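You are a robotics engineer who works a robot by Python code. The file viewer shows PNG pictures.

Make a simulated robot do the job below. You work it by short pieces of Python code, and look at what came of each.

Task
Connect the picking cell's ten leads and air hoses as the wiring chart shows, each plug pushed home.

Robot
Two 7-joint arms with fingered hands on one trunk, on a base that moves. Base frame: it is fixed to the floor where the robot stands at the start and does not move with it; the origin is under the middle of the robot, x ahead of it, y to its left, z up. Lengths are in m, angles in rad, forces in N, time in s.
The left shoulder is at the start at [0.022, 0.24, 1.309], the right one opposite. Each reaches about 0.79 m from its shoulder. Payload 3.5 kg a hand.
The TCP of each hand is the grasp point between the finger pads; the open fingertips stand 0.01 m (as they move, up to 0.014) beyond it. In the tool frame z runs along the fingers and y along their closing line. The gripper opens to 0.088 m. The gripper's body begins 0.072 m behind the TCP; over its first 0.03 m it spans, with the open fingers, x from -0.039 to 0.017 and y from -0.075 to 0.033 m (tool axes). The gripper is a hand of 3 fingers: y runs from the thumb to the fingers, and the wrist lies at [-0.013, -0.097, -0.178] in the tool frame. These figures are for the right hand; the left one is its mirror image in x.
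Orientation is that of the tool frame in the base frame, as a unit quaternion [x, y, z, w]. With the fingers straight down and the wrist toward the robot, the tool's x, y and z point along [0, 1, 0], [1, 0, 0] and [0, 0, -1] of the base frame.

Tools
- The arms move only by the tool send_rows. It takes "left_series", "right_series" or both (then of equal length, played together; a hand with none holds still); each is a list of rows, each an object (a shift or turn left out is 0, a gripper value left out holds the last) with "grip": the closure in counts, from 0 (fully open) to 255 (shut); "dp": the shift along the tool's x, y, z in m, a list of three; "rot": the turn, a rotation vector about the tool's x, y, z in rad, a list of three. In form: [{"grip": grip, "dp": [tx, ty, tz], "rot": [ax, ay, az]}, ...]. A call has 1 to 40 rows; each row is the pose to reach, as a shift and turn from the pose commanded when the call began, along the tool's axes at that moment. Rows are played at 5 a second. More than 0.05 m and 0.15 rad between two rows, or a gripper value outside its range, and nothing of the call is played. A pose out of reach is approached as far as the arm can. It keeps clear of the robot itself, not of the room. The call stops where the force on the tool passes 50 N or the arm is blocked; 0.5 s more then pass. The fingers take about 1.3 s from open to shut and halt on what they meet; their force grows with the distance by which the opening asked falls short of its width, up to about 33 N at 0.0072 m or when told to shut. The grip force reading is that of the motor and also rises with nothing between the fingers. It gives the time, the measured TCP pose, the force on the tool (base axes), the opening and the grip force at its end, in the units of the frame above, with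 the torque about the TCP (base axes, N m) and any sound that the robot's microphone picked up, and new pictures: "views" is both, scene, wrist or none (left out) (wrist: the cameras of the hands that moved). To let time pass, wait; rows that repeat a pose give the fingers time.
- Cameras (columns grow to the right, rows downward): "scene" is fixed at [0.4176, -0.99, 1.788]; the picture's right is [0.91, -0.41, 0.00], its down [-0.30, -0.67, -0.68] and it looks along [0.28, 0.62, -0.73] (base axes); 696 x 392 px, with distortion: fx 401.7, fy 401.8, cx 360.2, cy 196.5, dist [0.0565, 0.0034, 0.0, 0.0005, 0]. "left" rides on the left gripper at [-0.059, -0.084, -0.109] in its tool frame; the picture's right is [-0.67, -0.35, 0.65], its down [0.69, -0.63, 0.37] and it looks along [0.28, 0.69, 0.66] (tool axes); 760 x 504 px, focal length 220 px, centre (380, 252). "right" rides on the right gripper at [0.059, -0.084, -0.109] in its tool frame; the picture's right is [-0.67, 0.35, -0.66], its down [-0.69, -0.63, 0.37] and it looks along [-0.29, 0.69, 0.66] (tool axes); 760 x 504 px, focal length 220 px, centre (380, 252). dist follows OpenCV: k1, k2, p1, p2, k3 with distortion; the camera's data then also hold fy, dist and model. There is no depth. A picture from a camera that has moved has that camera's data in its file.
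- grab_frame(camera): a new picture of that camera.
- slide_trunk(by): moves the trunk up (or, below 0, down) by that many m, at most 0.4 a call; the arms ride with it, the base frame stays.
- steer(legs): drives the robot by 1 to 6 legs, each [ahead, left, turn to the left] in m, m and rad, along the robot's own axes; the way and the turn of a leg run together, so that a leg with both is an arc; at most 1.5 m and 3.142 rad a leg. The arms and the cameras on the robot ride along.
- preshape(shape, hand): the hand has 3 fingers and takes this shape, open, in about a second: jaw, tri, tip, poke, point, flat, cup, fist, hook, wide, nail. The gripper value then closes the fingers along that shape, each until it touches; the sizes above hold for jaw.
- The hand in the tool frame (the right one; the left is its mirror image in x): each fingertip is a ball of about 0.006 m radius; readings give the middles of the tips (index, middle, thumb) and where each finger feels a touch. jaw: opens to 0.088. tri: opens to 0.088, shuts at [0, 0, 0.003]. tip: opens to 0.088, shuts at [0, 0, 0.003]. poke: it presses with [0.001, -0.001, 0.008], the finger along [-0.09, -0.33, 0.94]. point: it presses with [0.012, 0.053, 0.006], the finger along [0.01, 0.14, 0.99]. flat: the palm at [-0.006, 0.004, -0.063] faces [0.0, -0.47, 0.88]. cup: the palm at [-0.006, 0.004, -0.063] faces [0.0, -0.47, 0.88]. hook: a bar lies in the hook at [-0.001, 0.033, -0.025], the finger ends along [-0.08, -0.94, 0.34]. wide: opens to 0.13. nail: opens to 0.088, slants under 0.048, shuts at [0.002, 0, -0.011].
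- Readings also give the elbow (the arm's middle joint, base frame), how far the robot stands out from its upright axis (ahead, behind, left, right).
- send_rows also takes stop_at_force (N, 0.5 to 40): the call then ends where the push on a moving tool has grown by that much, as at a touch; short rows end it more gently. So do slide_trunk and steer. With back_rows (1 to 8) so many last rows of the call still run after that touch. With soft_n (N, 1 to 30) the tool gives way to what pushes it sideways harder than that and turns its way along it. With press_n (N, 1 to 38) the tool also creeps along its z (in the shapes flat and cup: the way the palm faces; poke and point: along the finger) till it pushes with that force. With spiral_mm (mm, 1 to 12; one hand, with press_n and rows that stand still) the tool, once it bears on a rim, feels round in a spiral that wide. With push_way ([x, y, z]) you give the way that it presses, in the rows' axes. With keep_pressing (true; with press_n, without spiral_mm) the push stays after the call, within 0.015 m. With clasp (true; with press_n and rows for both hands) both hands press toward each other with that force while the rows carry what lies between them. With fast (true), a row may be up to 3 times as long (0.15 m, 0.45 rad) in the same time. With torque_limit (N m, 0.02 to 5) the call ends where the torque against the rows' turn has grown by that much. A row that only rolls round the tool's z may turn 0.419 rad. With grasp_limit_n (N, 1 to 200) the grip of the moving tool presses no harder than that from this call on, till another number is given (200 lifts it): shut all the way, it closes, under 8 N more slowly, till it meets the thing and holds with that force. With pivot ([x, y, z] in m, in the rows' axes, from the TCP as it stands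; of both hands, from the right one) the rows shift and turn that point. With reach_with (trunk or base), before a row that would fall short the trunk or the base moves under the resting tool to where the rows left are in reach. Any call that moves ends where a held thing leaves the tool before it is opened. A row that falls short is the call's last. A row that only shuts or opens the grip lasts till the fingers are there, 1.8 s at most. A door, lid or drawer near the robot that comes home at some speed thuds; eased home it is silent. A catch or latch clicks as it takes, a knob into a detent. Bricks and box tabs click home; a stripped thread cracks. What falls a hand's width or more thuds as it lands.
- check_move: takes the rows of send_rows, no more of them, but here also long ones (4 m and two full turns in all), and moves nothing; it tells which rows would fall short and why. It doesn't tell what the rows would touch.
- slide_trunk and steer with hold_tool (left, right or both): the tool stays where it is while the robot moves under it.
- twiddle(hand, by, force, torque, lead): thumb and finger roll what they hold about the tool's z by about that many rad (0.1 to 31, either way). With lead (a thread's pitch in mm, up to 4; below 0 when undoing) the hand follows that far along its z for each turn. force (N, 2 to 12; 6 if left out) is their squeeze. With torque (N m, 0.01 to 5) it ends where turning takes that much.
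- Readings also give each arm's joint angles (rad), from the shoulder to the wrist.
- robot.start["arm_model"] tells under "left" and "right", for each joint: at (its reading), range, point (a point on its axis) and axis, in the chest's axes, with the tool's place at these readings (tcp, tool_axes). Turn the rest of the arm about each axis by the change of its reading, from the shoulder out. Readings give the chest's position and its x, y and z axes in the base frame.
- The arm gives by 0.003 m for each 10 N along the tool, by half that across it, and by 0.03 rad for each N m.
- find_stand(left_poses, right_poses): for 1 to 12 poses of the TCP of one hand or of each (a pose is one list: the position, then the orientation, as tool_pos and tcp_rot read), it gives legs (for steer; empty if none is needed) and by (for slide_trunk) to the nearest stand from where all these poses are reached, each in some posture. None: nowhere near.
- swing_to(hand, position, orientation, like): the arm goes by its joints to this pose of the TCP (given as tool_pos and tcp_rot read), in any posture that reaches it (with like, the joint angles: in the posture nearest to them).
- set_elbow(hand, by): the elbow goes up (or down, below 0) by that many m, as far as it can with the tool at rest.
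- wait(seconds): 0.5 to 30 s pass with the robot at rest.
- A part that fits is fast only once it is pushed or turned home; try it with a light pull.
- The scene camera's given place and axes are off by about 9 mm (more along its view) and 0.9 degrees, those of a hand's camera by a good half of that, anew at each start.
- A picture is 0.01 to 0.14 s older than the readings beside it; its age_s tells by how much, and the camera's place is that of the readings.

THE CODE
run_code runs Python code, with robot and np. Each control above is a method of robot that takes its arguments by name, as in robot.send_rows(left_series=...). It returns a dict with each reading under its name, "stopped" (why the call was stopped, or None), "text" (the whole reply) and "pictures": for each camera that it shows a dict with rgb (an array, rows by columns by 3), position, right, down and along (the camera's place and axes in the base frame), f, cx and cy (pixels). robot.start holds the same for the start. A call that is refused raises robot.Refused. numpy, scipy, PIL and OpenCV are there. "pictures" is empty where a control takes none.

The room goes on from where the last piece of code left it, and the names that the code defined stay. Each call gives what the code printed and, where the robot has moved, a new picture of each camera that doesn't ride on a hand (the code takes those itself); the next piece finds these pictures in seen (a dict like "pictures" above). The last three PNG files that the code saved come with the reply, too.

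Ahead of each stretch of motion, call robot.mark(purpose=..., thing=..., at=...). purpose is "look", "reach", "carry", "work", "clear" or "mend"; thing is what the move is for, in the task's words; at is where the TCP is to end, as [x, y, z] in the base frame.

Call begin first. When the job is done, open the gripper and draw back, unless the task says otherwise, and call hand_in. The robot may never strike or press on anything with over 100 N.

Request:
begin()

```text
The code runs in /workdir/runs/start0.
clock: 0.0
left_tool_pos: [0.3999, 0.0624, 1.0534]
left_tcp_rot: [0.707, 0.707, 0.0, -0.001]
left_ft_force: [0.3, 0.3, 0.1]
left_ft_torque: [0.02, 0.04, 0.02]
left_width: 0.0874
left_gripper_force: 0.0
left_shape: jaw
left_fingertips: [[-0.0043, 0.0493, 0.0021], [0.0098, 0.0497, 0.0029], [0.0001, -0.0496, 0.0006]]
left_joint angles: [0.354, -0.056, -0.454, 2.138, 0.674, -2.409, 1.358]
left_elbow: [0.1389, 0.2024, 1.0328]
right_tool_pos: [0.3466, -0.2937, 1.0336]
right_tcp_rot: [0.707, 0.707, 0.0, -0.001]
right_ft_force: [0.3, -0.1, 0.1]
right_ft_torque: [0.01, -0.02, 0.0]
right_width: 0.0876
right_gripper_force: 0.1
right_shape: jaw
right_fingertips: [[0.0052, 0.0491, 0.0027], [-0.0097, 0.0497, 0.0035], [0.0, -0.0491, 0.0009]]
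right_joint angles: [-0.024, 0.545, 0.04, 2.419, 1.131, -2.04, 1.056]
right_elbow: [0.034, -0.397, 1.0493]
trunk travel left (down, up): [-0.382, 0.073]
robot x, y, heading: [0.0, -0.0021, -0.0]
stands out: [0.464, 0.23, 0.301, 0.47]
chest position: [-0.0252, -0.0015, 1.3075]
chest axes: [[0.9999, 0.0, -0.0165], [0.0, 1.0, 0.001], [0.0165, -0.001, 0.9999]]
at 0 s; pictures: scene
```

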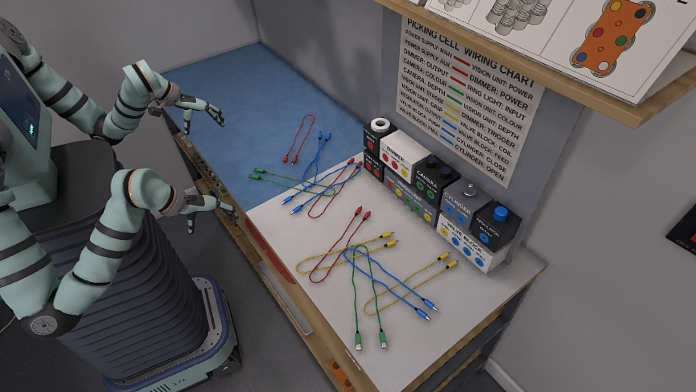

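```python
import pickle, os, cv2
from PIL import Image
print(robot.start.keys())
print(robot.start['text'] if 'text' in robot.start else '')
print(robot.start['arm_model'])
for c in ['scene','left','right']:
    r=robot.grab_frame(camera=c)
    print(r.keys())
    p=r['pictures'][c]
    print({k:v for k,v in p.items() if k!='rgb'})
    im=Image.fromarray(p['rgb'])
    if c=='scene': im=im.resize((im.width*2,im.height*2),Image.LANCZOS)
    im.save(f'{c}0.png')
```

```text
dict_keys(['stopped', 'text', 'clock', 'left_tool_pos', 'left_tcp_rot', 'left_ft_force', 'left_ft_torque', 'left_width', 'left_gripper_force', 'left_shape', 'left_fingertips', 'left_joint angles', 'left_elbow', 'right_tool_pos', 'right_tcp_rot', 'right_ft_force', 'right_ft_torque', 'right_width', 'right_gripper_force', 'right_shape', 'right_fingertips', 'right_joint angles', 'right_elbow', 'trunk travel left (down, up)', 'robot x, y, heading', 'stands out', 'chest position', 'chest axes', 'pictures', 'arm_model'])
clock: 0.0
left_tool_pos: [0.3999, 0.0624, 1.0534]
left_tcp_rot: [0.707, 0.707, 0.0, -0.001]
left_ft_force: [0.3, 0.3, 0.1]
left_ft_torque: [0.02, 0.04, 0.02]
left_width: 0.0874
left_gripper_force: 0.0
left_shape: jaw
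left_fingertips: [[-0.0043, 0.0493, 0.0021], [0.0098, 0.0497, 0.0029], [0.0001, -0.0496, 0.0006]]
left_joint angles: [0.354, -0.056, -0.454, 2.138, 0.674, -2.409, 1.358]
left_elbow: [0.1389, 0.2024, 1.0328]
right_tool_pos: [0.3466, -0.2937, 1.0336]
right_tcp_rot: [0.707, 0.707, 0.0, -0.001]
right_ft_force: [0.3, -0.1, 0.1]
right_ft_torque: [0.01, -0.02, 0.0]
right_width: 0.0876
right_gripper_force: 0.1
right_shape: jaw
right_fingertips: [[0.0052, 0.0491, 0.0027], [-0.0097, 0.0497, 0.0035], [0.0, -0.0491, 0.0009]]
right_joint angles: [-0.024, 0.545, 0.04, 2.419, 1.131, -2.04, 1.056]
right_elbow: [0.034, -0.397, 1.0493]
trunk travel left (down, up): [-0.382, 0.073]
robot x, y, heading: [0.0, -0.0021, -0.0]
stands out: [0.464, 0.23, 0.301, 0.47]
chest position: [-0.0252, -0.0015, 1.3075]
chest axes: [[0.9999, 0.0, -0.0165], [0.0, 1.0, 0.001], [0.0165, -0.001, 0.9999]]
{'left': {'at': [0.355, -0.05533, -0.45413, 2.1375, 0.67422, -2.40908, 1.35752], 'range': [[-1.15192, 2.96706], [-0.40143, 2.56563], [-2.56563, 2.56563], [0.03491, 2.51327], [-2.86234, 2.86234], [-2.86234, 2.86234], [-3.00197, 3.00197]], 'point': [[0.0387, 0.1743, 0.001], [0.0456, 0.2413, 0.0021], [0.0751, 0.2347, -0.083], [0.1668, 0.204, -0.2725], [0.2319, 0.1569, -0.22], [0.3272, 0.0781, -0.07], [0.361, 0.078, -0.1135]], 'axis': [[0.0003, -0.9556, -0.2946], [0.9373, -0.1024, 0.3331], [-0.3269, 0.0735, 0.9422], [-0.5199, -0.8465, -0.1144], [-0.4904, 0.4054, -0.7715], [-0.9751, -0.1833, -0.1249], [-0.6142, 0.0009, 0.7892]], 'slides': [False, False, False, False, False, False, False], 'tcp': [0.4268, 0.0652, -0.2463], 'tool_axes': [[0.0001, 1.0, -0.001], [0.9999, -0.0001, 0.0156], [0.0156, -0.001, -0.9999]]}, 'right': {'at': [-0.02443, 0.54542, 0.04014, 2.4199, 1.13115, -2.04064, 1.05575], 'range': [[-1.15192,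 2.96706], [-0.40143, 2.56563], [-2.56563, 2.56563], [0.03491, 2.51327], [-2.86234, 2.86234], [-2.86234, 2.86234], [-3.00197, 3.00197]], 'point': [[0.0387, -0.1717, 0.0013], [0.0382, -0.2391, 0.0014], [0.0361, -0.2861, -0.0758], [0.0602, -0.3968, -0.2559], [0.1433, -0.3744, -0.2136], [0.275, -0.3039, -0.0891], [0.3088, -0.304, -0.1325]], 'axis': [[-0.0003, -0.9551, 0.2964], [-0.9997, 0.0072, 0.0223], [-0.0228, -0.5195, -0.8542], [-0.0348, -0.8535, 0.52], [0.6772, 0.3625, 0.6403], [0.9018, -0.4266, 0.0689], [0.6145, -0.0008, -0.7889]], 'slides': [False, False, False, False, False, False, False], 'tcp': [0.3747, -0.2914, -0.2654], 'tool_axes': [[0.0001, 1.0, -0.0009], [0.9999, -0.0001, 0.016], [0.016, -0.0009, -0.9999]]}}
dict_keys(['stopped', 'text', 'taken', 'pictures'])
{'position': array([ 0.4176, -0.99  ,  1.788 ]), 'right': array([ 0.9106, -0.4132,  0.    ]), 'down': array([-0.303 , -0.6678, -0.6799]), 'along': array([ 0.2809,  0.6191, -0.7333]), 'f': 401.7, 'cx': 360.2, 'cy': 196.5, 'fy': 401.8, 'dist': array([0.0565, 0.0034, 0.    , 0.0005, 0.    ]), 'model': 'radial', 'age_s': 0.055}
dict_keys(['stopped', 'text', 'taken', 'pictures'])
{'position': array([0.3161, 0.0053, 1.1619]), 'right': array([-0.3508, -0.6685, -0.6558]), 'down': array([-0.631 ,  0.6862, -0.362 ]), 'along': array([ 0.692 ,  0.2868, -0.6624]), 'f': 219.8, 'cx': 380.0, 'cy': 252.0, 'age_s': 0.034}
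dict_keys(['stopped', 'text', 'taken', 'pictures'])
{'position': array([ 0.2644, -0.2354,  1.1414]), 'right': array([ 0.3502, -0.6701,  0.6545]), 'down': array([-0.63  , -0.6856, -0.3648]), 'along': array([ 0.6931, -0.2845, -0.6623]), 'f': 219.8, 'cx': 380.0, 'cy': 252.0, 'age_s': 0.044}
at 0 s; pictures: scene0.png, left0.png, right0.png
```

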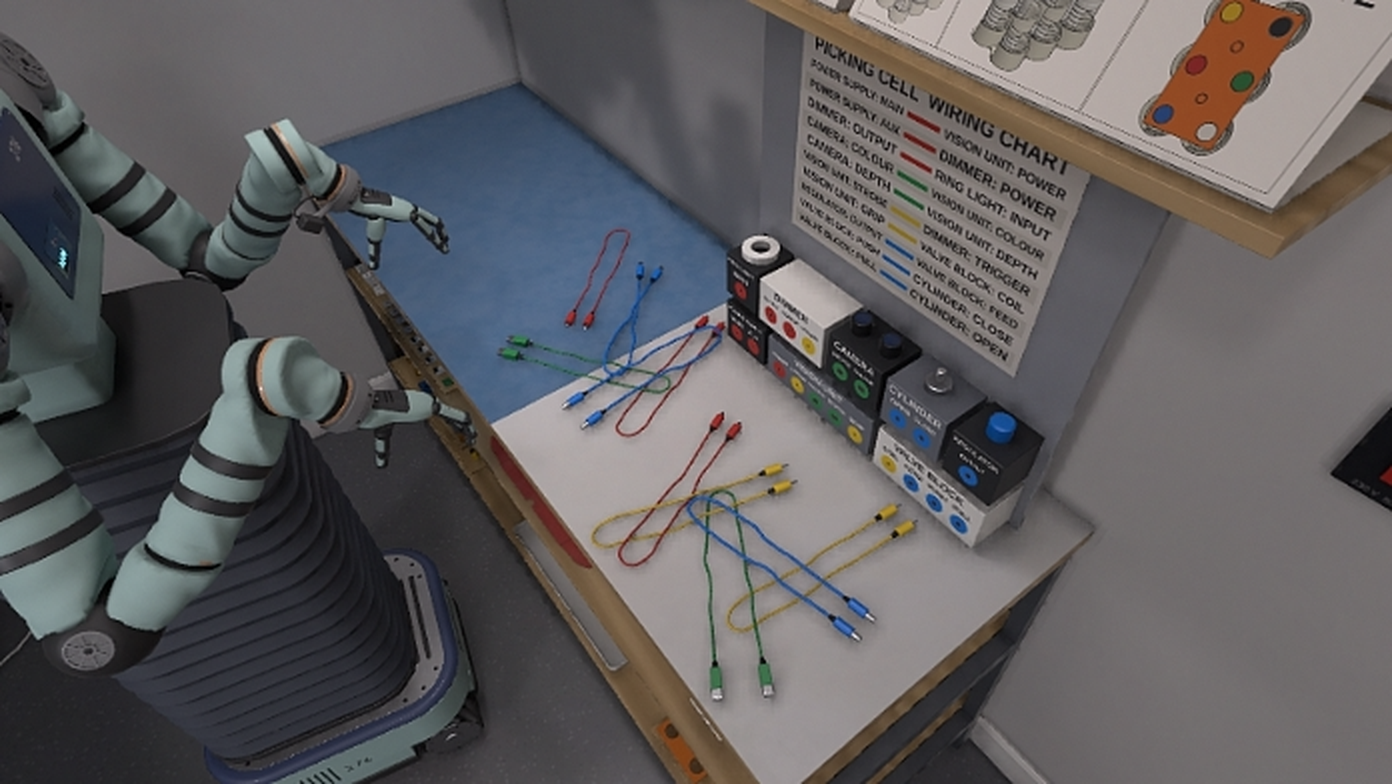

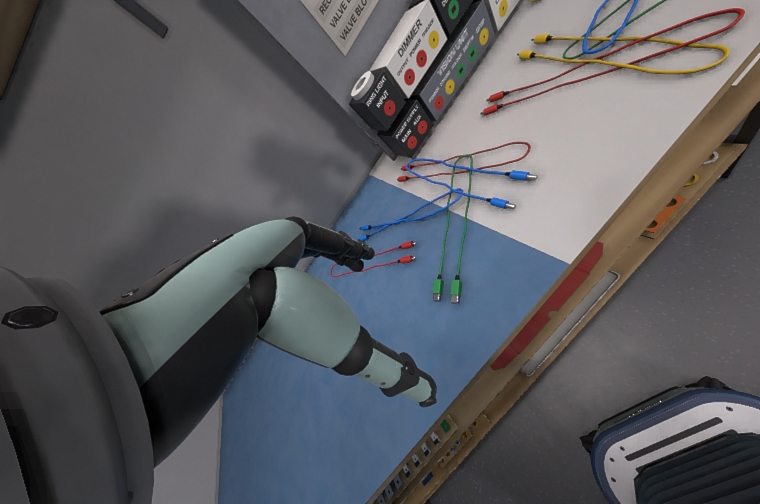

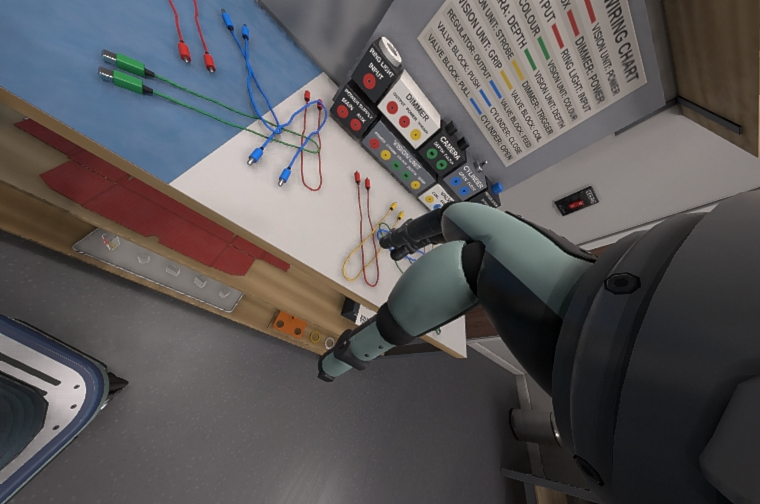

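```python
from scipy.spatial.transform import Rotation as Rot
def grab(c,n=1):
    ps=[robot.grab_frame(camera=c)['pictures'][c] for i in range(n)]
    p=dict(ps[0]); p['rgb']=np.mean([q['rgb'].astype(float) for q in ps],0).round().astype(np.uint8); return p
def crop(p,x0,y0,x1,y1,s=4,name=None,rot=0,grid=False):
    a=p['rgb'] if isinstance(p,dict) else p
    im=Image.fromarray(a).crop((x0,y0,x1,y1)).resize(((x1-x0)*s,(y1-y0)*s),Image.BICUBIC)
    if grid:
        from PIL import ImageDraw
        d=ImageDraw.Draw(im)
        st=grid if grid is not True else 10
        for x in range((x0//st+1)*st,x1,st):
            X=(x-x0+.5)*s; d.line([(X,0),(X,8)],fill=(255,255,0)); d.text((X+2,8),str(x),fill=(255,255,0))
        for y in range((y0//st+1)*st,y1,st):
            Y=(y-y0+.5)*s; d.line([(0,Y),(8,Y)],fill=(255,255,0)); d.text((10,Y-5),str(y),fill=(255,255,0))
    if rot: im=im.rotate(rot,expand=True,resample=Image.BICUBIC)
    if name: im.save(name)
    return im
S0=grab('scene',8);L0=grab('left',8);R0=grab('right',8)
crop(S0,385,10,555,200,7,'a.png')
crop(S0,355,110,530,280,7,'b.png')
crop(R0,320,0,660,220,4,'c.png')
```

```text
at 0 s; pictures: a.png, b.png, c.png
```

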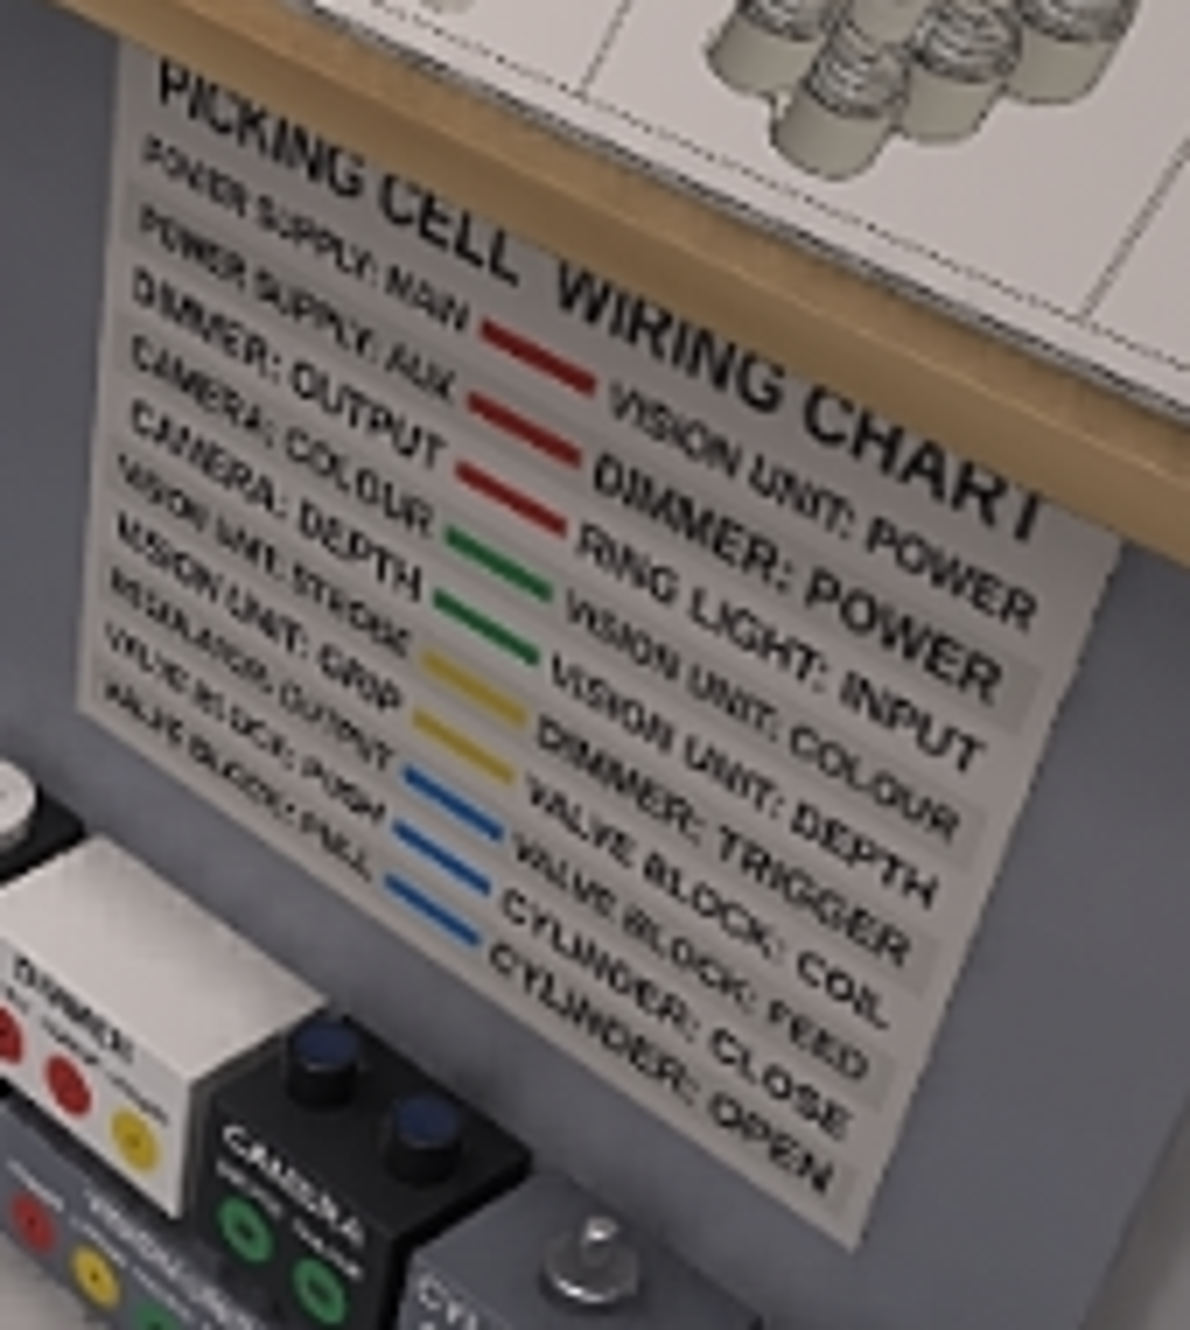

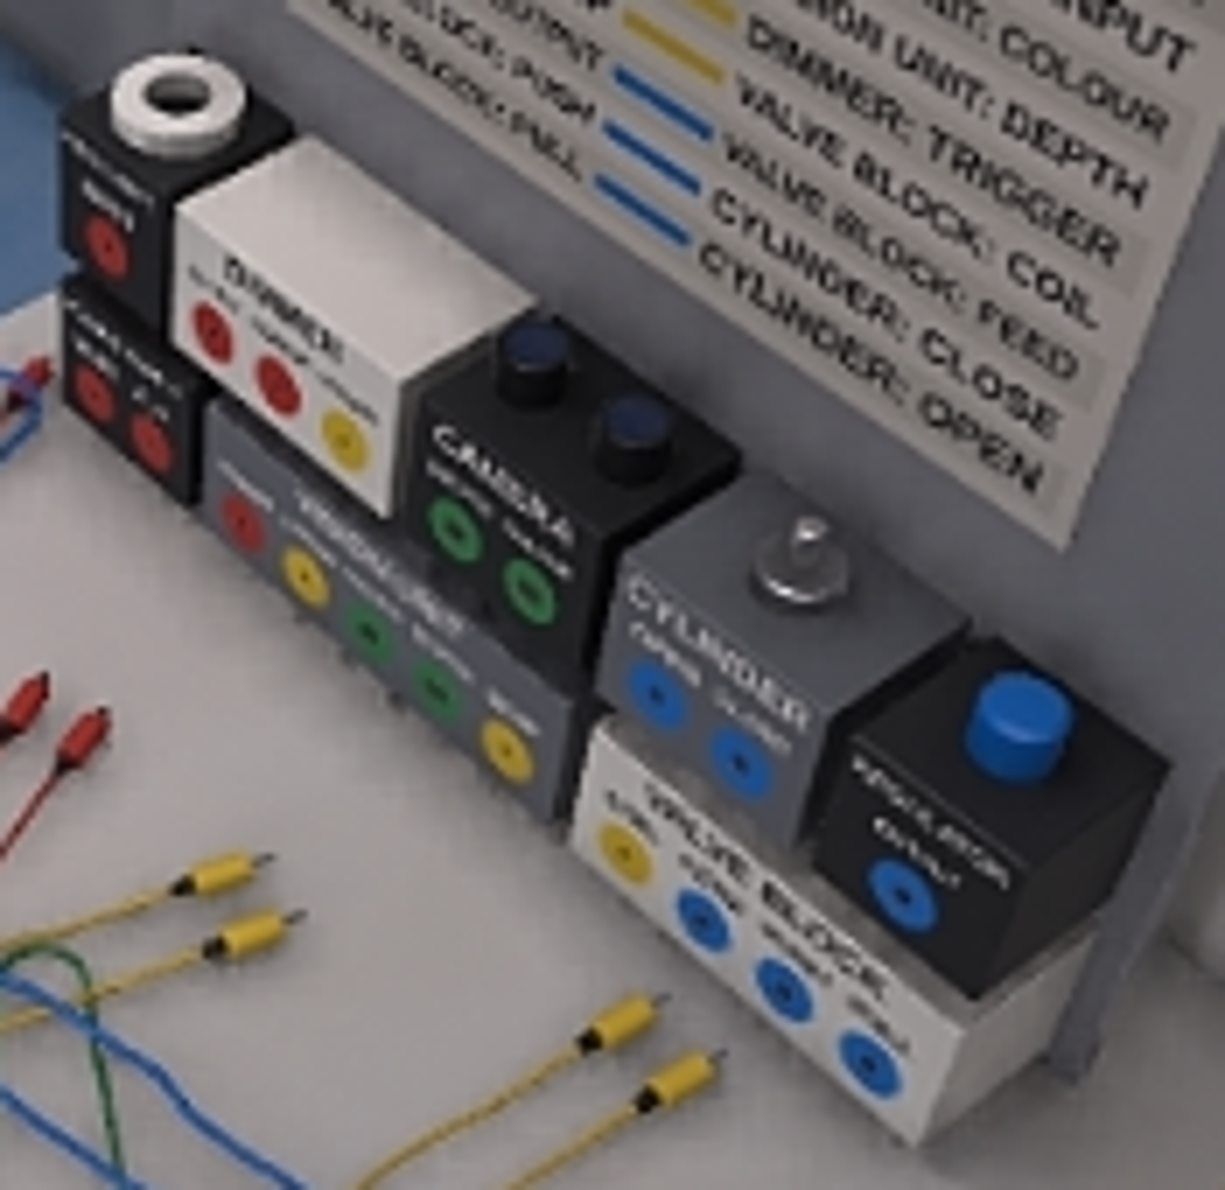

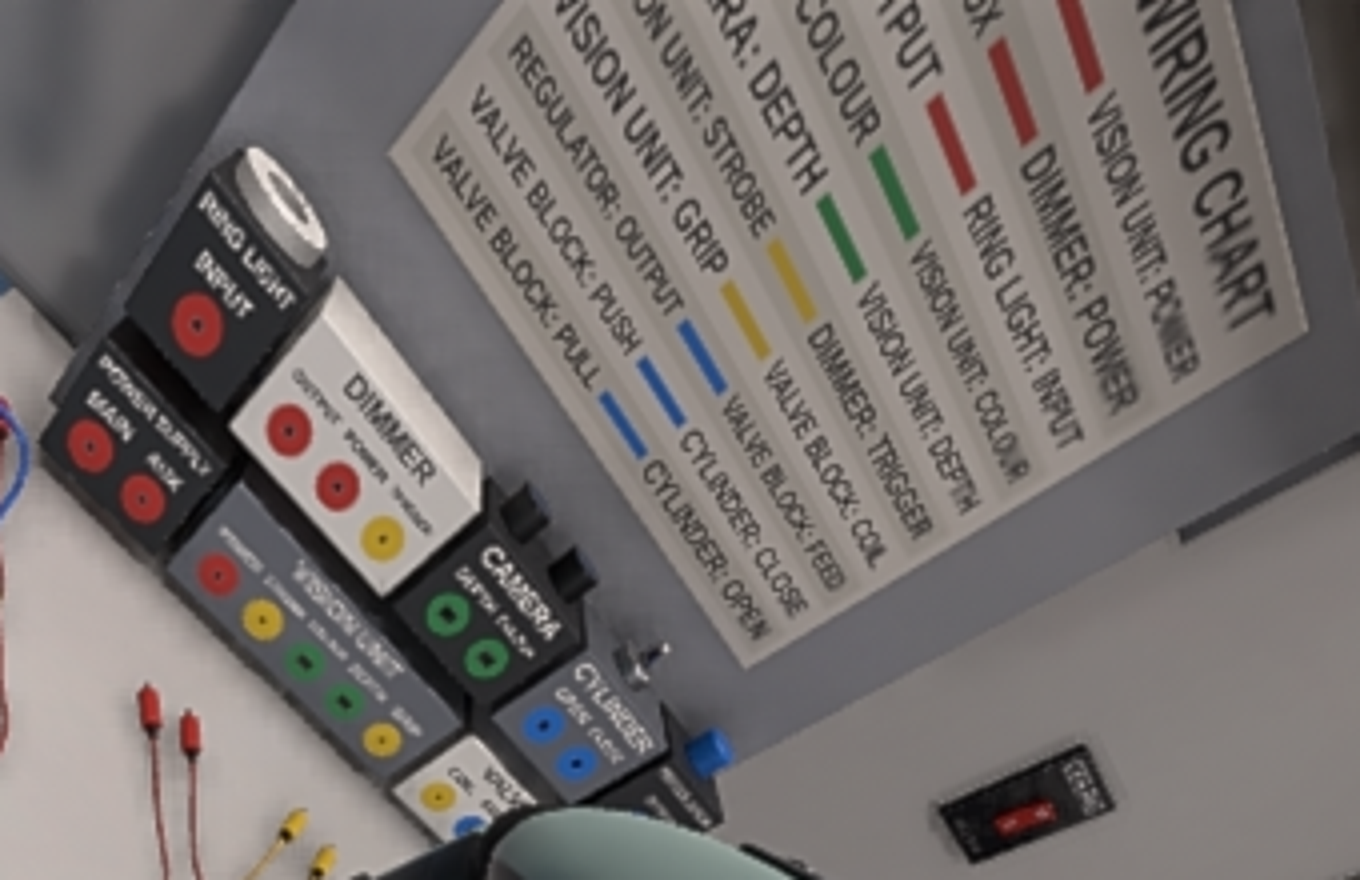

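```python
crop(S0,240,100,380,230,9,'a.png',grid=True)
crop(S0,285,195,470,360,7,'b.png',grid=True)
crop(L0,320,0,620,320,4,'c.png',grid=20)
```

```text
at 0 s; pictures: a.png, b.png, c.png
```

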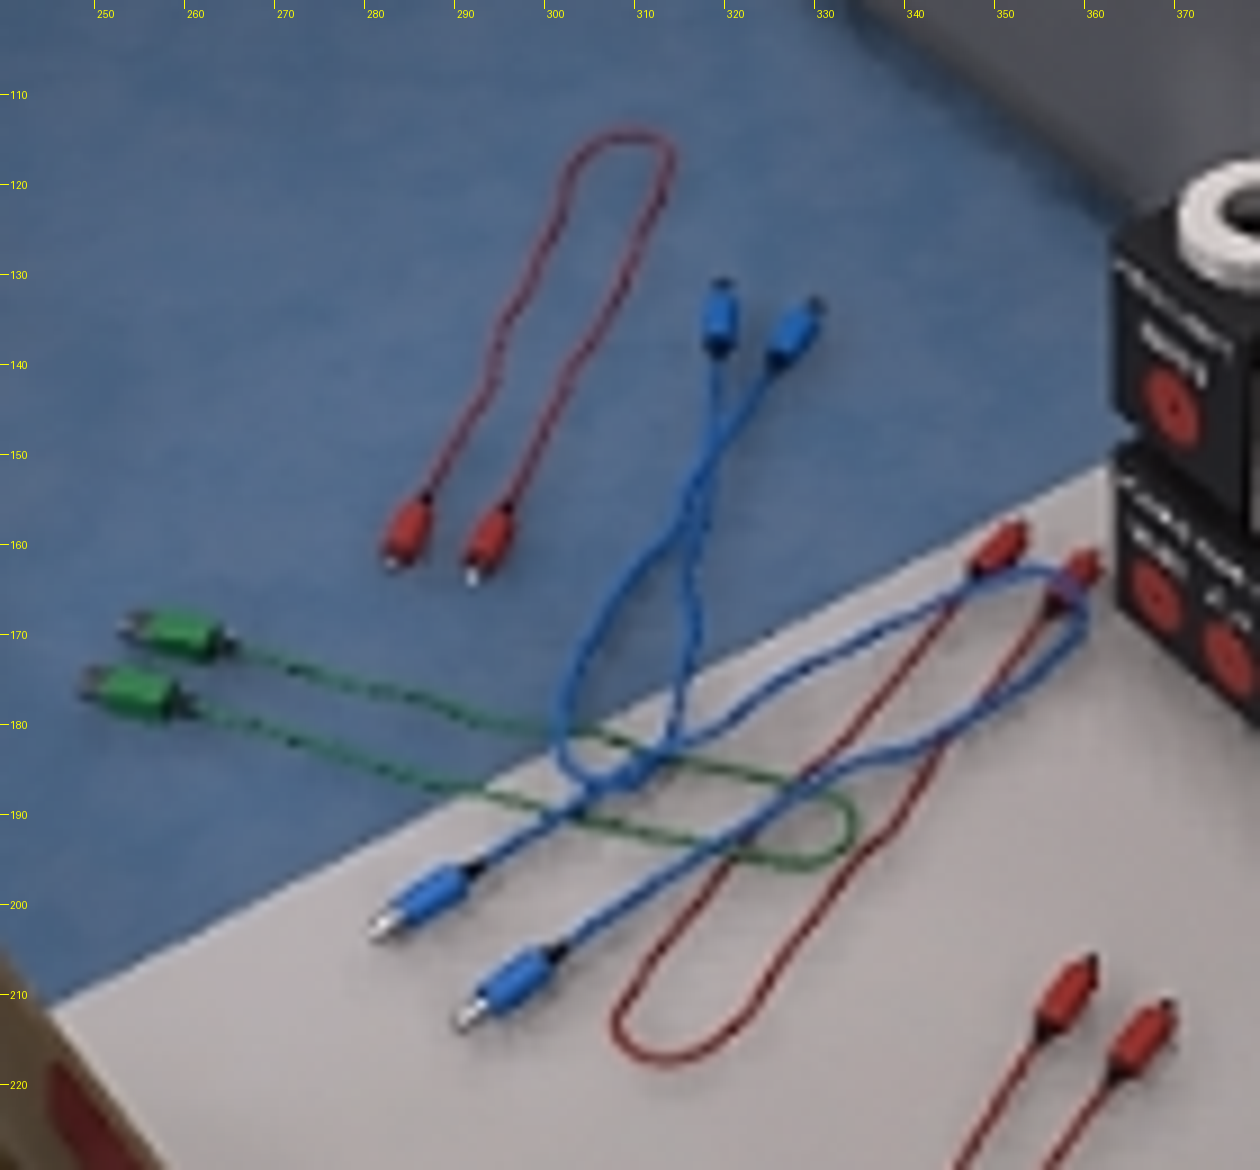

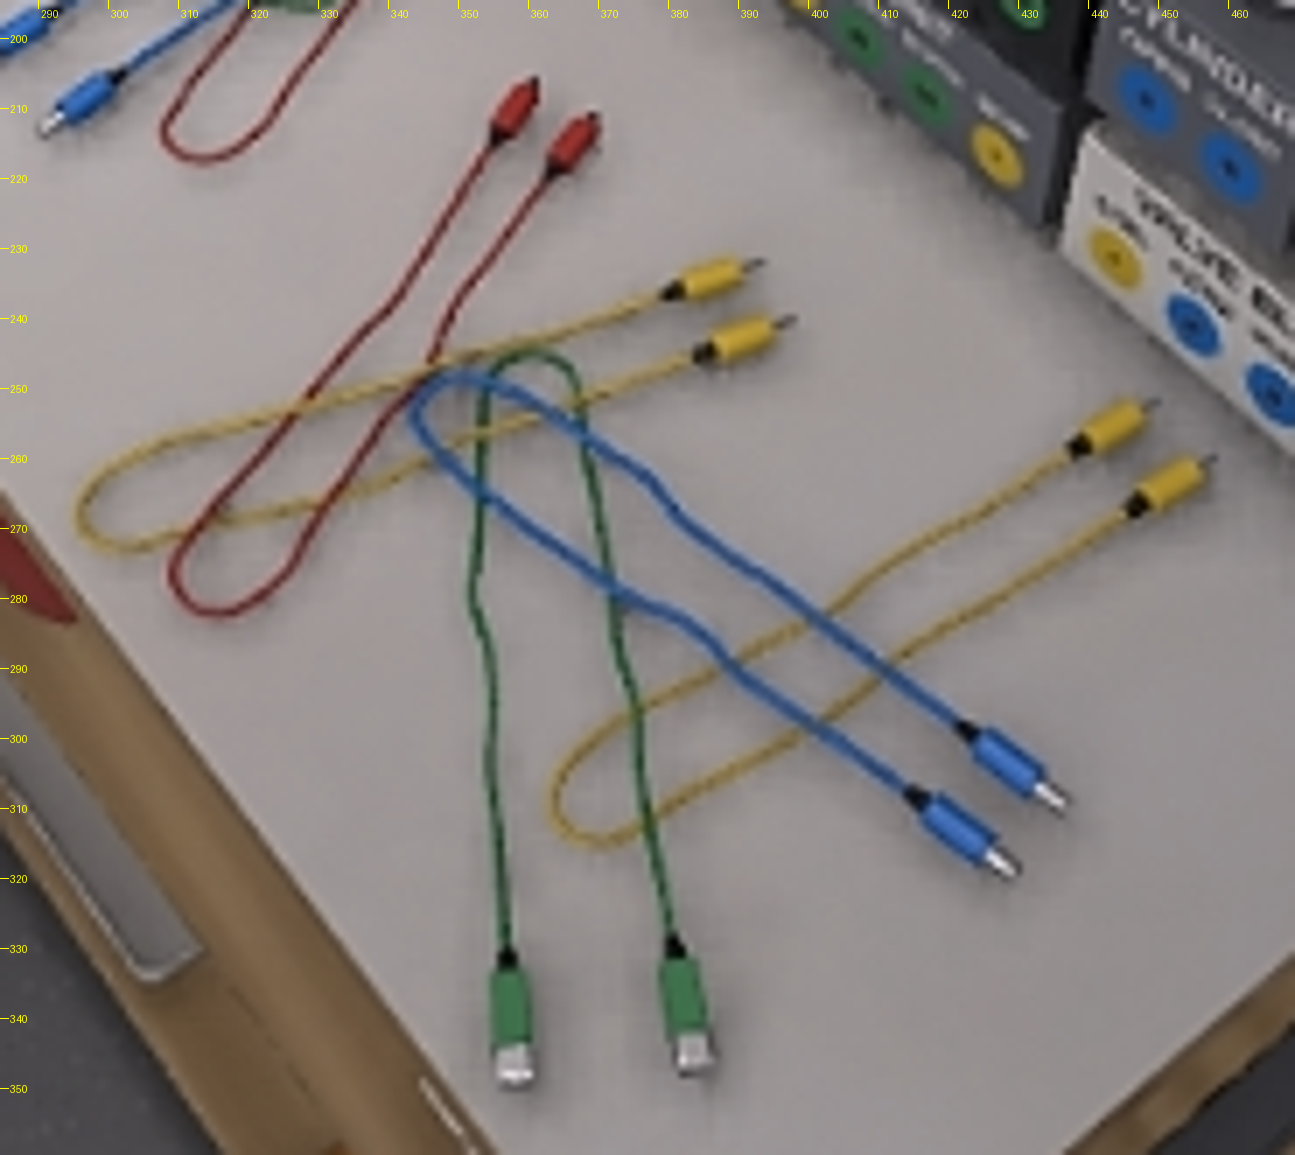

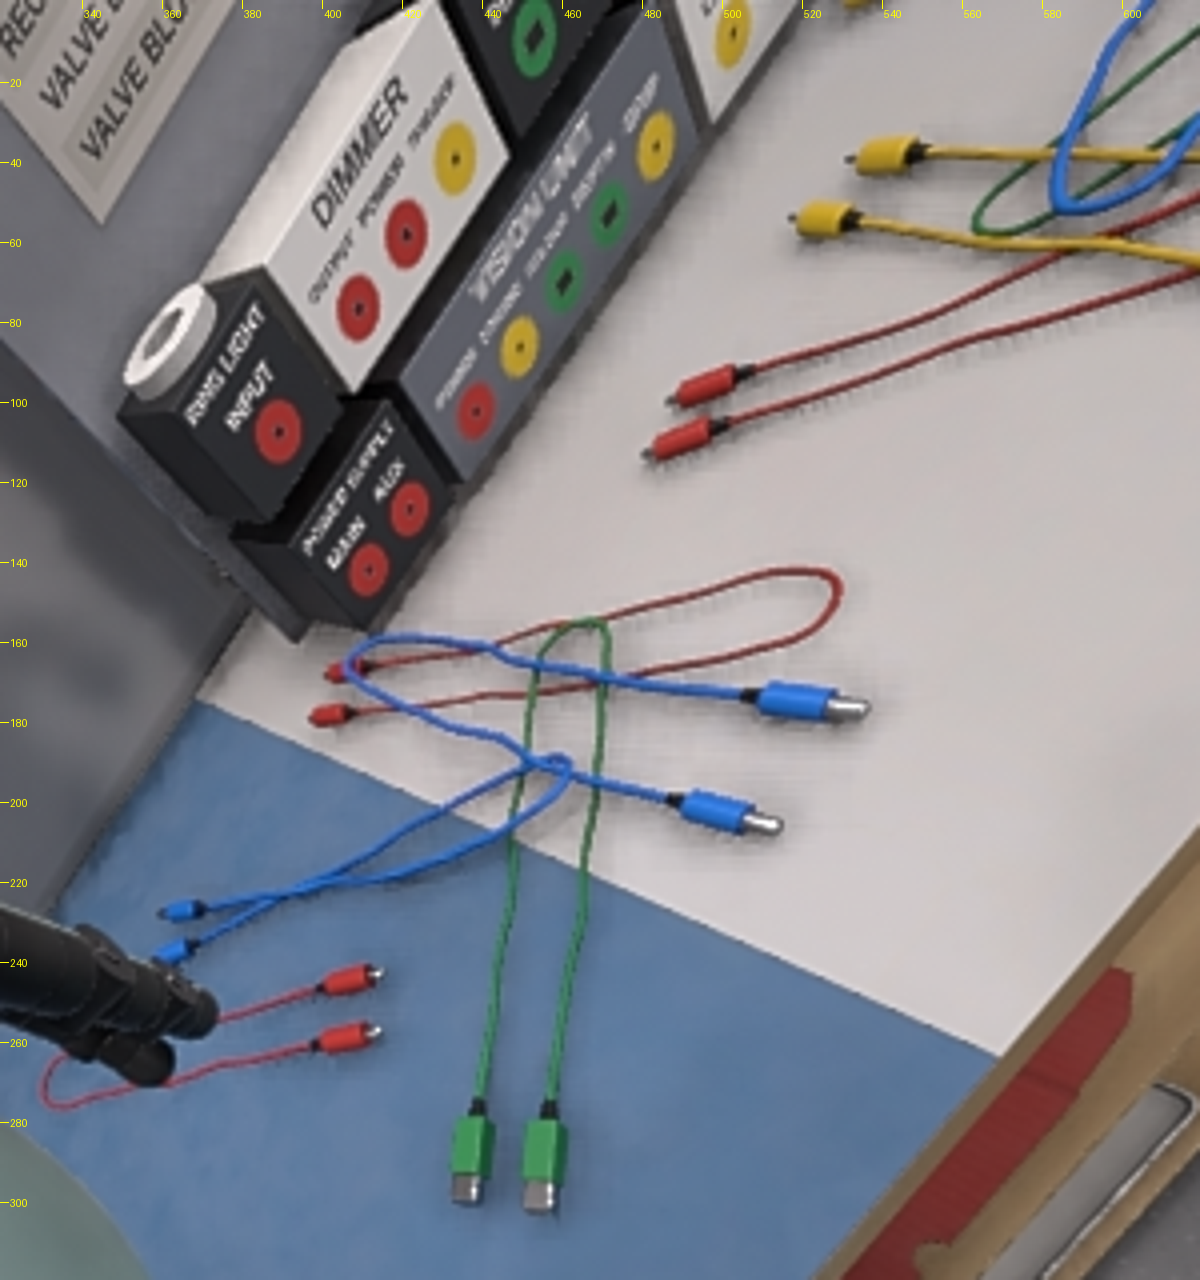

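```python
def camR(p): 
    R=np.array([p['right'],p['down'],p['along']],float); u,s,vt=np.linalg.svd(R); return u@vt
def proj(p,X):
    X=np.atleast_2d(X); c=(X-p['position'])@camR(p).T
    x=c[:,0]/c[:,2];y=c[:,1]/c[:,2]
    if 'dist' in p:
        k1,k2,p1,p2,k3=p['dist']; r2=x*x+y*y; g=1+k1*r2+k2*r2*r2+k3*r2**3
        x,y=x*g+2*p1*x*y+p2*(r2+2*x*x), y*g+p1*(r2+2*y*y)+2*p2*x*y
    return np.c_[p['f']*x+p['cx'],p.get('fy',p['f'])*y+p['cy']]
def ray(p,uv):
    uv=np.atleast_2d(np.array(uv,float))
    K=np.array([[p['f'],0,p['cx']],[0,p.get('fy',p['f']),p['cy']],[0,0,1]])
    n=cv2.undistortPoints(uv.reshape(-1,1,2),K,np.array(p.get('dist',np.zeros(5)),float)).reshape(-1,2)
    d=np.c_[n,np.ones(len(n))]@camR(p); return d/np.linalg.norm(d,axis=1,keepdims=True)
def onplane(p,uv,ax,val):
    d=ray(p,uv); t=(val-p['position'][ax])/d[:,ax]; return p['position']+d*t[:,None]
def tri(obs):
    A=np.zeros((3,3));b=np.zeros(3)
    for p,uv in obs:
        d=ray(p,uv)[0];M=np.eye(3)-np.outer(d,d);A+=M;b+=M@p['position']
    X=np.linalg.solve(A,b)
    return X,[np.round(proj(p,X)[0]-uv,1) for p,uv in obs]
def cmask(rgb,col):
    h=cv2.cvtColor(rgb,cv2.COLOR_RGB2HSV).astype(int);H,S,V=h[...,0],h[...,1],h[...,2]
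    if col=='r': return ((H<8)|(H>170))&(S>110)&(V>60)
    if col=='y': return (H>18)&(H<33)&(S>130)&(V>90)
    if col=='g': return (H>55)&(H<85)&(S>80)&(V>45)
    if col=='b': return (H>100)&(H<116)&(S>160)&(V>80)
from scipy import ndimage as ndi
def blobs(p,col,op=1,mina=12):
    m=ndi.binary_fill_holes(cmask(p['rgb'],col)) if op==0 else cmask(p['rgb'],col)
    m=ndi.binary_closing(m,np.ones((3,3)))
    m=ndi.binary_opening(m,np.ones((3,3)))
    l,n=ndi.label(m);out=[]
    for i in range(1,n+1):
        yy,xx=np.nonzero(l==i)
        if len(xx)>=mina: out.append((round(xx.mean(),1),round(yy.mean(),1),len(xx)))
    return out
for nm,p in [('S',S0),('L',L0),('R',R0)]:
    for c in 'rygb': print(nm,c,[tuple(map(float,b)) for b in blobs(p,c) if b[2]<400])
```

```text
S r [(597.6, 32.0, 79.0), (369.7, 144.4, 36.0), (385.0, 157.0, 27.0), (285.4, 157.9, 17.0), (294.4, 158.9, 17.0), (394.0, 164.6, 25.0), (368.1, 166.0, 28.0), (376.4, 173.2, 31.0), (389.0, 184.0, 27.0), (358.4, 210.0, 29.0), (366.7, 214.7, 27.0), (692.6, 238.4, 15.0)]
S y [(615.3, 5.6, 55.0), (404.0, 172.6, 25.0), (426.9, 216.6, 22.0), (443.7, 231.3, 27.0), (386.2, 234.7, 32.0), (390.5, 242.9, 33.0), (443.8, 255.5, 32.0), (451.9, 263.6, 33.0)]
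S g [(620.6, 40.3, 45.0), (259.4, 170.1, 29.0), (254.7, 176.2, 40.0), (419.5, 185.2, 51.0), (430.1, 194.0, 50.0), (407.6, 200.0, 27.0), (417.0, 208.0, 25.0), (357.7, 338.4, 45.0), (382.0, 337.0, 41.0)]
S b [(581.5, 56.5, 14.0), (319.6, 135.1, 19.0), (328.1, 136.1, 21.0), (320.4, 146.4, 15.0), (316.3, 157.3, 32.0), (287.6, 199.0, 21.0), (448.2, 208.5, 41.0), (297.0, 209.0, 19.0), (499.9, 213.2, 163.0), (460.1, 218.5, 42.0), (483.4, 237.2, 64.0), (455.4, 241.6, 27.0), (466.5, 251.0, 30.0), (478.8, 261.6, 37.0), (427.8, 302.8, 31.0), (421.4, 313.0, 31.0)]
L r [(726.6, 12.5, 175.0), (678.5, 46.0, 12.0), (421.0, 58.2, 123.0), (409.2, 76.5, 124.0), (496.2, 96.4, 95.0), (438.7, 102.2, 93.0), (389.1, 107.4, 170.0), (490.4, 109.4, 93.0), (422.0, 126.8, 124.0), (411.8, 142.0, 119.0), (401.8, 178.3, 35.0), (406.2, 244.9, 60.0), (405.7, 259.0, 68.0)]
L y [(502.7, 7.9, 93.0), (483.5, 36.0, 98.0), (433.2, 39.3, 121.0), (540.5, 38.6, 84.0), (664.0, 40.5, 82.0), (714.5, 48.7, 179.0), (525.1, 54.5, 77.0), (568.0, 60.0, 27.0), (599.4, 61.3, 77.0), (578.5, 61.0, 12.0), (613.5, 64.0, 12.0), (651.8, 69.9, 192.0), (449.4, 86.1, 86.0), (693.2, 180.1, 75.0)]
L g [(453.1, 9.5, 182.0), (471.9, 53.1, 101.0), (460.6, 69.9, 102.0), (437.6, 286.0, 144.0), (455.5, 286.9, 160.0), (444.7, 425.8, 62.0)]
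L b [(585.2, 48.4, 48.0), (517.6, 175.1, 117.0), (459.2, 191.7, 26.0), (497.7, 202.2, 96.0), (402.5, 219.8, 73.0), (383.4, 225.7, 56.0), (365.2, 227.2, 32.0), (363.3, 237.5, 34.0)]
R r [(590.1, 10.9, 96.0), (572.8, 22.9, 104.0), (557.3, 35.7, 87.0), (183.5, 49.9, 142.0), (208.3, 60.4, 113.0), (368.9, 80.6, 178.0), (307.0, 94.5, 36.0), (391.8, 107.4, 106.0), (342.1, 111.2, 139.0), (403.8, 121.0, 90.0), (355.3, 124.2, 126.0), (374.0, 143.3, 77.0), (357.0, 177.0, 41.0), (367.0, 183.2, 41.0), (575.8, 204.0, 60.0)]
R y [(516.0, 67.0, 37.0), (415.1, 134.3, 78.0), (385.2, 154.5, 60.0), (415.1, 184.6, 39.0), (429.0, 198.6, 36.0), (393.4, 205.4, 15.0), (400.5, 214.5, 14.0), (316.5, 332.4, 19.0), (312.6, 339.5, 30.0)]
R g [(542.8, 47.1, 57.0), (526.5, 52.0, 16.0), (157.4, 93.0, 25.0), (175.0, 100.5, 16.0), (431.5, 153.1, 111.0), (441.1, 164.2, 103.0), (395.9, 165.1, 66.0), (405.7, 175.0, 55.0)]
R b [(226.5, 19.2, 87.0), (244.9, 30.6, 59.0), (245.1, 52.2, 81.0), (249.3, 77.1, 139.0), (277.5, 129.8, 47.0), (256.7, 153.6, 81.0), (285.1, 173.9, 68.0), (455.4, 181.0, 49.0), (496.7, 188.3, 59.0), (463.6, 190.4, 43.0)]
at 0 s; pictures: none, as the robot has not moved
```

```python
obs0={
'RL_IN':dict(S=(369.7,144.4),L=(389.1,107.4),R=(368.9,80.6)),
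'D_OUT':dict(S=(385,157),L=(409.2,76.5),R=(391.8,107.4)),
'D_POW':dict(S=(394,164.6),L=(421,58.2),R=(403.8,121)),
'D_TRG':dict(S=(404,172.6),L=(433.2,39.3),R=(415.1,134.3)),
'C_DEP':dict(S=(419.5,185.2),L=(453.1,9.5),R=(431.5,153.1)),
'C_COL':dict(S=(430.1,194),R=(441.1,164.2)),
'CY_OPEN':dict(S=(448.2,208.5),R=(455.4,181)),
'CY_CLOSE':dict(S=(460.1,218.5),R=(463.6,190.4)),
'P_MAIN':dict(S=(368.1,166),L=(411.8,142),R=(342.1,111.2)),
'P_AUX':dict(S=(376.4,173.2),L=(422,126.8),R=(355.3,124.2)),
'V_POW':dict(S=(389,184),L=(438.7,102.2),R=(374,143.3)),
'V_STR':dict(S=(398,191.7),L=(449.4,86.1),R=(385.2,154.5)),
'V_COL':dict(S=(407.6,200),L=(460.6,69.9),R=(395.9,165.1)),
'V_DEP':dict(S=(417,208),L=(471.9,53.1),R=(405.7,175)),
'V_GRIP':dict(S=(426.9,216.6),L=(483.5,36),R=(415.1,184.6)),
'VB_COIL':dict(S=(443.7,231.3),L=(502.7,7.9),R=(429,198.6)),
'R1a':dict(S=(285.4,157.9),L=(405.7,259),R=(183.5,49.9)),
'R1b':dict(S=(294.4,158.9),L=(406.2,244.9),R=(208.3,60.4)),
'R2a':dict(S=(350.7,160.5),L=(401.8,178.3),R=(307,94.5)),
'R3a':dict(S=(358.4,210),L=(490.4,109.4),R=(357,177)),
'R3b':dict(S=(366.7,214.7),L=(496.2,96.4),R=(367,183.2)),
'Y1a':dict(S=(386.2,234.7),L=(525.1,54.5),R=(393.4,205.4)),
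'Y1b':dict(S=(390.5,242.9),L=(540.5,38.6),R=(400.5,214.5)),
'G1a':dict(S=(259.4,170.1),L=(437.6,286)),
'G1b':dict(S=(254.7,176.2),L=(455.5,286.9)),
'B1a':dict(S=(319.6,135.1),L=(363.3,237.5),R=(226.5,19.2)),
'B1b':dict(S=(328.1,136.1),L=(365.2,227.2),R=(244.9,30.6)),
'B2a':dict(S=(287.6,199),L=(497.7,202.2),R=(256.7,153.6)),
'B2b':dict(S=(297,209),L=(517.6,175.1),R=(285.1,173.9)),
}
from scipy.optimize import least_squares
def adj(p,d):
    q=dict(p); R=camR(p); R2=Rot.from_rotvec(d[3:6]).as_matrix().T@R  # rotation about camera axes
    q['position']=p['position']+R.T@d[:3]; q['right'],q['down'],q['along']=R2; return q
cams={'S':S0,'L':L0,'R':R0}
names=list(obs0)
X0=np.array([tri([(cams[c],np.array(uv)) for c,uv in obs0[n].items()])[0] for n in names])
def res(v):
    cs={c:adj(cams[c],v[6*i:6*i+6]) for i,c in enumerate('SLR')}
    X=v[18:].reshape(-1,3); r=[]
    for n,x in zip(names,X):
        for c,uv in obs0[n].items(): r+=list((proj(cs[c],x)[0]-uv)/0.4)
    r+=list(v[:6]/np.array([.005,.005,.008,.009,.009,.009]))
    r+=list(v[6:12]/np.array([.003,.003,.004,.006,.006,.006]))
    r+=list(v[12:18]/np.array([.003,.003,.004,.006,.006,.006]))
    return np.array(r)
sol=least_squares(res,np.r_[np.zeros(18),X0.ravel()],loss='soft_l1')
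print(sol.x[:18].reshape(3,6).round(4), np.sqrt(np.mean(sol.fun**2)))
P0=dict(zip(names,sol.x[18:].reshape(-1,3)))
for n in names: print(n,P0[n].round(4))
CAL={'scene':sol.x[:6].copy(),'left':sol.x[6:12].copy(),'right':sol.x[12:18].copy()}
```

```text
[[ 0.0015  0.0005  0.0029 -0.0073 -0.0032  0.0138]
 [-0.0011 -0.002   0.0021 -0.0011 -0.0014  0.0007]
 [-0.0014  0.0019 -0.0053  0.0047  0.01   -0.0013]] 0.438754742155542
RL_IN [ 0.86   -0.0893  0.9379]
D_OUT [ 0.877  -0.1639  0.9377]
D_POW [ 0.8862 -0.2063  0.9381]
D_TRG [ 0.897  -0.2498  0.9377]
C_DEP [ 0.9117 -0.3164  0.9376]
C_COL [ 0.9206 -0.36    0.9385]
CY_OPEN [ 0.9359 -0.4292  0.939 ]
CY_CLOSE [ 0.9454 -0.4722  0.939 ]
P_MAIN [ 0.8587 -0.0803  0.8366]
P_AUX [ 0.8691 -0.1233  0.8367]
V_POW [ 0.8818 -0.1903  0.8383]
V_STR [ 0.892  -0.2333  0.8384]
V_COL [ 0.9029 -0.2767  0.8376]
V_DEP [ 0.912  -0.3193  0.8383]
V_GRIP [ 0.9215 -0.3623  0.8384]
VB_COIL [ 0.9368 -0.431   0.8384]
R1a [0.6198 0.1161 0.8049]
R1b [0.648  0.097  0.8048]
R2a [8.283e-01 5.000e-04 8.069e-01]
R3a [ 0.7538 -0.2253  0.8065]
R3b [ 0.7695 -0.2541  0.8065]
Y1a [ 0.7916 -0.3482  0.8075]
Y1b [ 0.7883 -0.3817  0.8081]
G1a [0.5188 0.0925 0.8081]
G1b [0.4954 0.0681 0.8088]
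B1a [0.7772 0.1833 0.8078]
B1b [0.8059 0.1637 0.8056]
B2a [ 0.566  -0.0804  0.807 ]
B2b [ 0.5796 -0.1334  0.8069]
at 0 s; pictures: none, as the robot has not moved
```

```python
from PIL import ImageDraw
Sc=adj(S0,CAL['scene']);Lc=adj(L0,CAL['left']);Rc=adj(R0,CAL['right'])
sk=[n for n in names if '_' in n]
A=np.array([P0[n] for n in sk]); k=np.polyfit(A[:,1],A[:,0],1); yaw=np.arctan(-k[0]); print(np.degrees(yaw),k)
N=np.array([np.cos(yaw),np.sin(yaw),0]); T=np.array([-np.sin(yaw),np.cos(yaw),0]); Z=np.array([0,0,1.])
for n in sk: print(n,round(P0[n]@N,4),round(P0[n]@T,4),round(P0[n][2],4))
def ortho(p,o,ex,ey,w,h,res):
    u,v=np.meshgrid(np.arange(w),np.arange(h))
    X=o+(u.reshape(-1,1))*res*ex+(v.reshape(-1,1))*res*ey
    uv=proj(p,X).astype(np.float32); z=(X-p['position'])@p['along']; uv[z<0.01]=-100
    return cv2.remap(p['rgb'],uv[:,0].reshape(h,w),uv[:,1].reshape(h,w),cv2.INTER_CUBIC)
def topmap(p,name,x0=0.38,x1=1.08,y0=-0.9,y1=0.4,res=0.001,z=0.804,st=0.05):
    w=int((y1-y0)/res);h=int((x1-x0)/res)
    im=Image.fromarray(ortho(p,np.array([x1,y1,z]),np.array([0,-1.,0]),np.array([-1.,0,0]),w,h,res)); d=ImageDraw.Draw(im)
    for x in np.arange(np.ceil(x0/st)*st,x1,st):
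        d.text((2,(x1-x)/res-5),f'{x:.2f}',fill=(255,255,0))
        for y in np.arange(np.ceil(y0/st)*st,y1,st):
            u,v=(y1-y)/res,(x1-x)/res; d.ellipse([u-1,v-1,u+1,v+1],fill=(255,0,255))
    for y in np.arange(np.ceil(y0/st)*st,y1,st): d.text(((y1-y)/res-12,2),f'{y:.2f}',fill=(255,255,0))
    if name: im.save(name)
    return im
topmap(Sc,'a.png')
D0=np.mean(A@N)
ims=[ortho(p,D0*N-0.2*T+1.02*Z,-T,-Z,1400,460,0.0005) for p in (Sc,Rc,Lc)]
Image.fromarray(np.vstack(ims)).save('b.png')
```

```text
12.554590643727314 [-0.22269449  0.84063992]
RL_IN 0.82 -0.2741 0.9379
D_OUT 0.8204 -0.3506 0.9377
D_POW 0.8201 -0.394 0.9381
D_TRG 0.8213 -0.4388 0.9377
C_DEP 0.8211 -0.507 0.9376
C_COL 0.8203 -0.5515 0.9385
CY_OPEN 0.8202 -0.6224 0.939
CY_CLOSE 0.8202 -0.6664 0.939
P_MAIN 0.8207 -0.2651 0.8366
P_AUX 0.8215 -0.3093 0.8367
V_POW 0.8194 -0.3774 0.8383
V_STR 0.82 -0.4216 0.8384
V_COL 0.8212 -0.4664 0.8376
V_DEP 0.8208 -0.5099 0.8383
V_GRIP 0.8207 -0.5539 0.8384
VB_COIL 0.8207 -0.6243 0.8384
at 0 s; pictures: a.png, b.png
```

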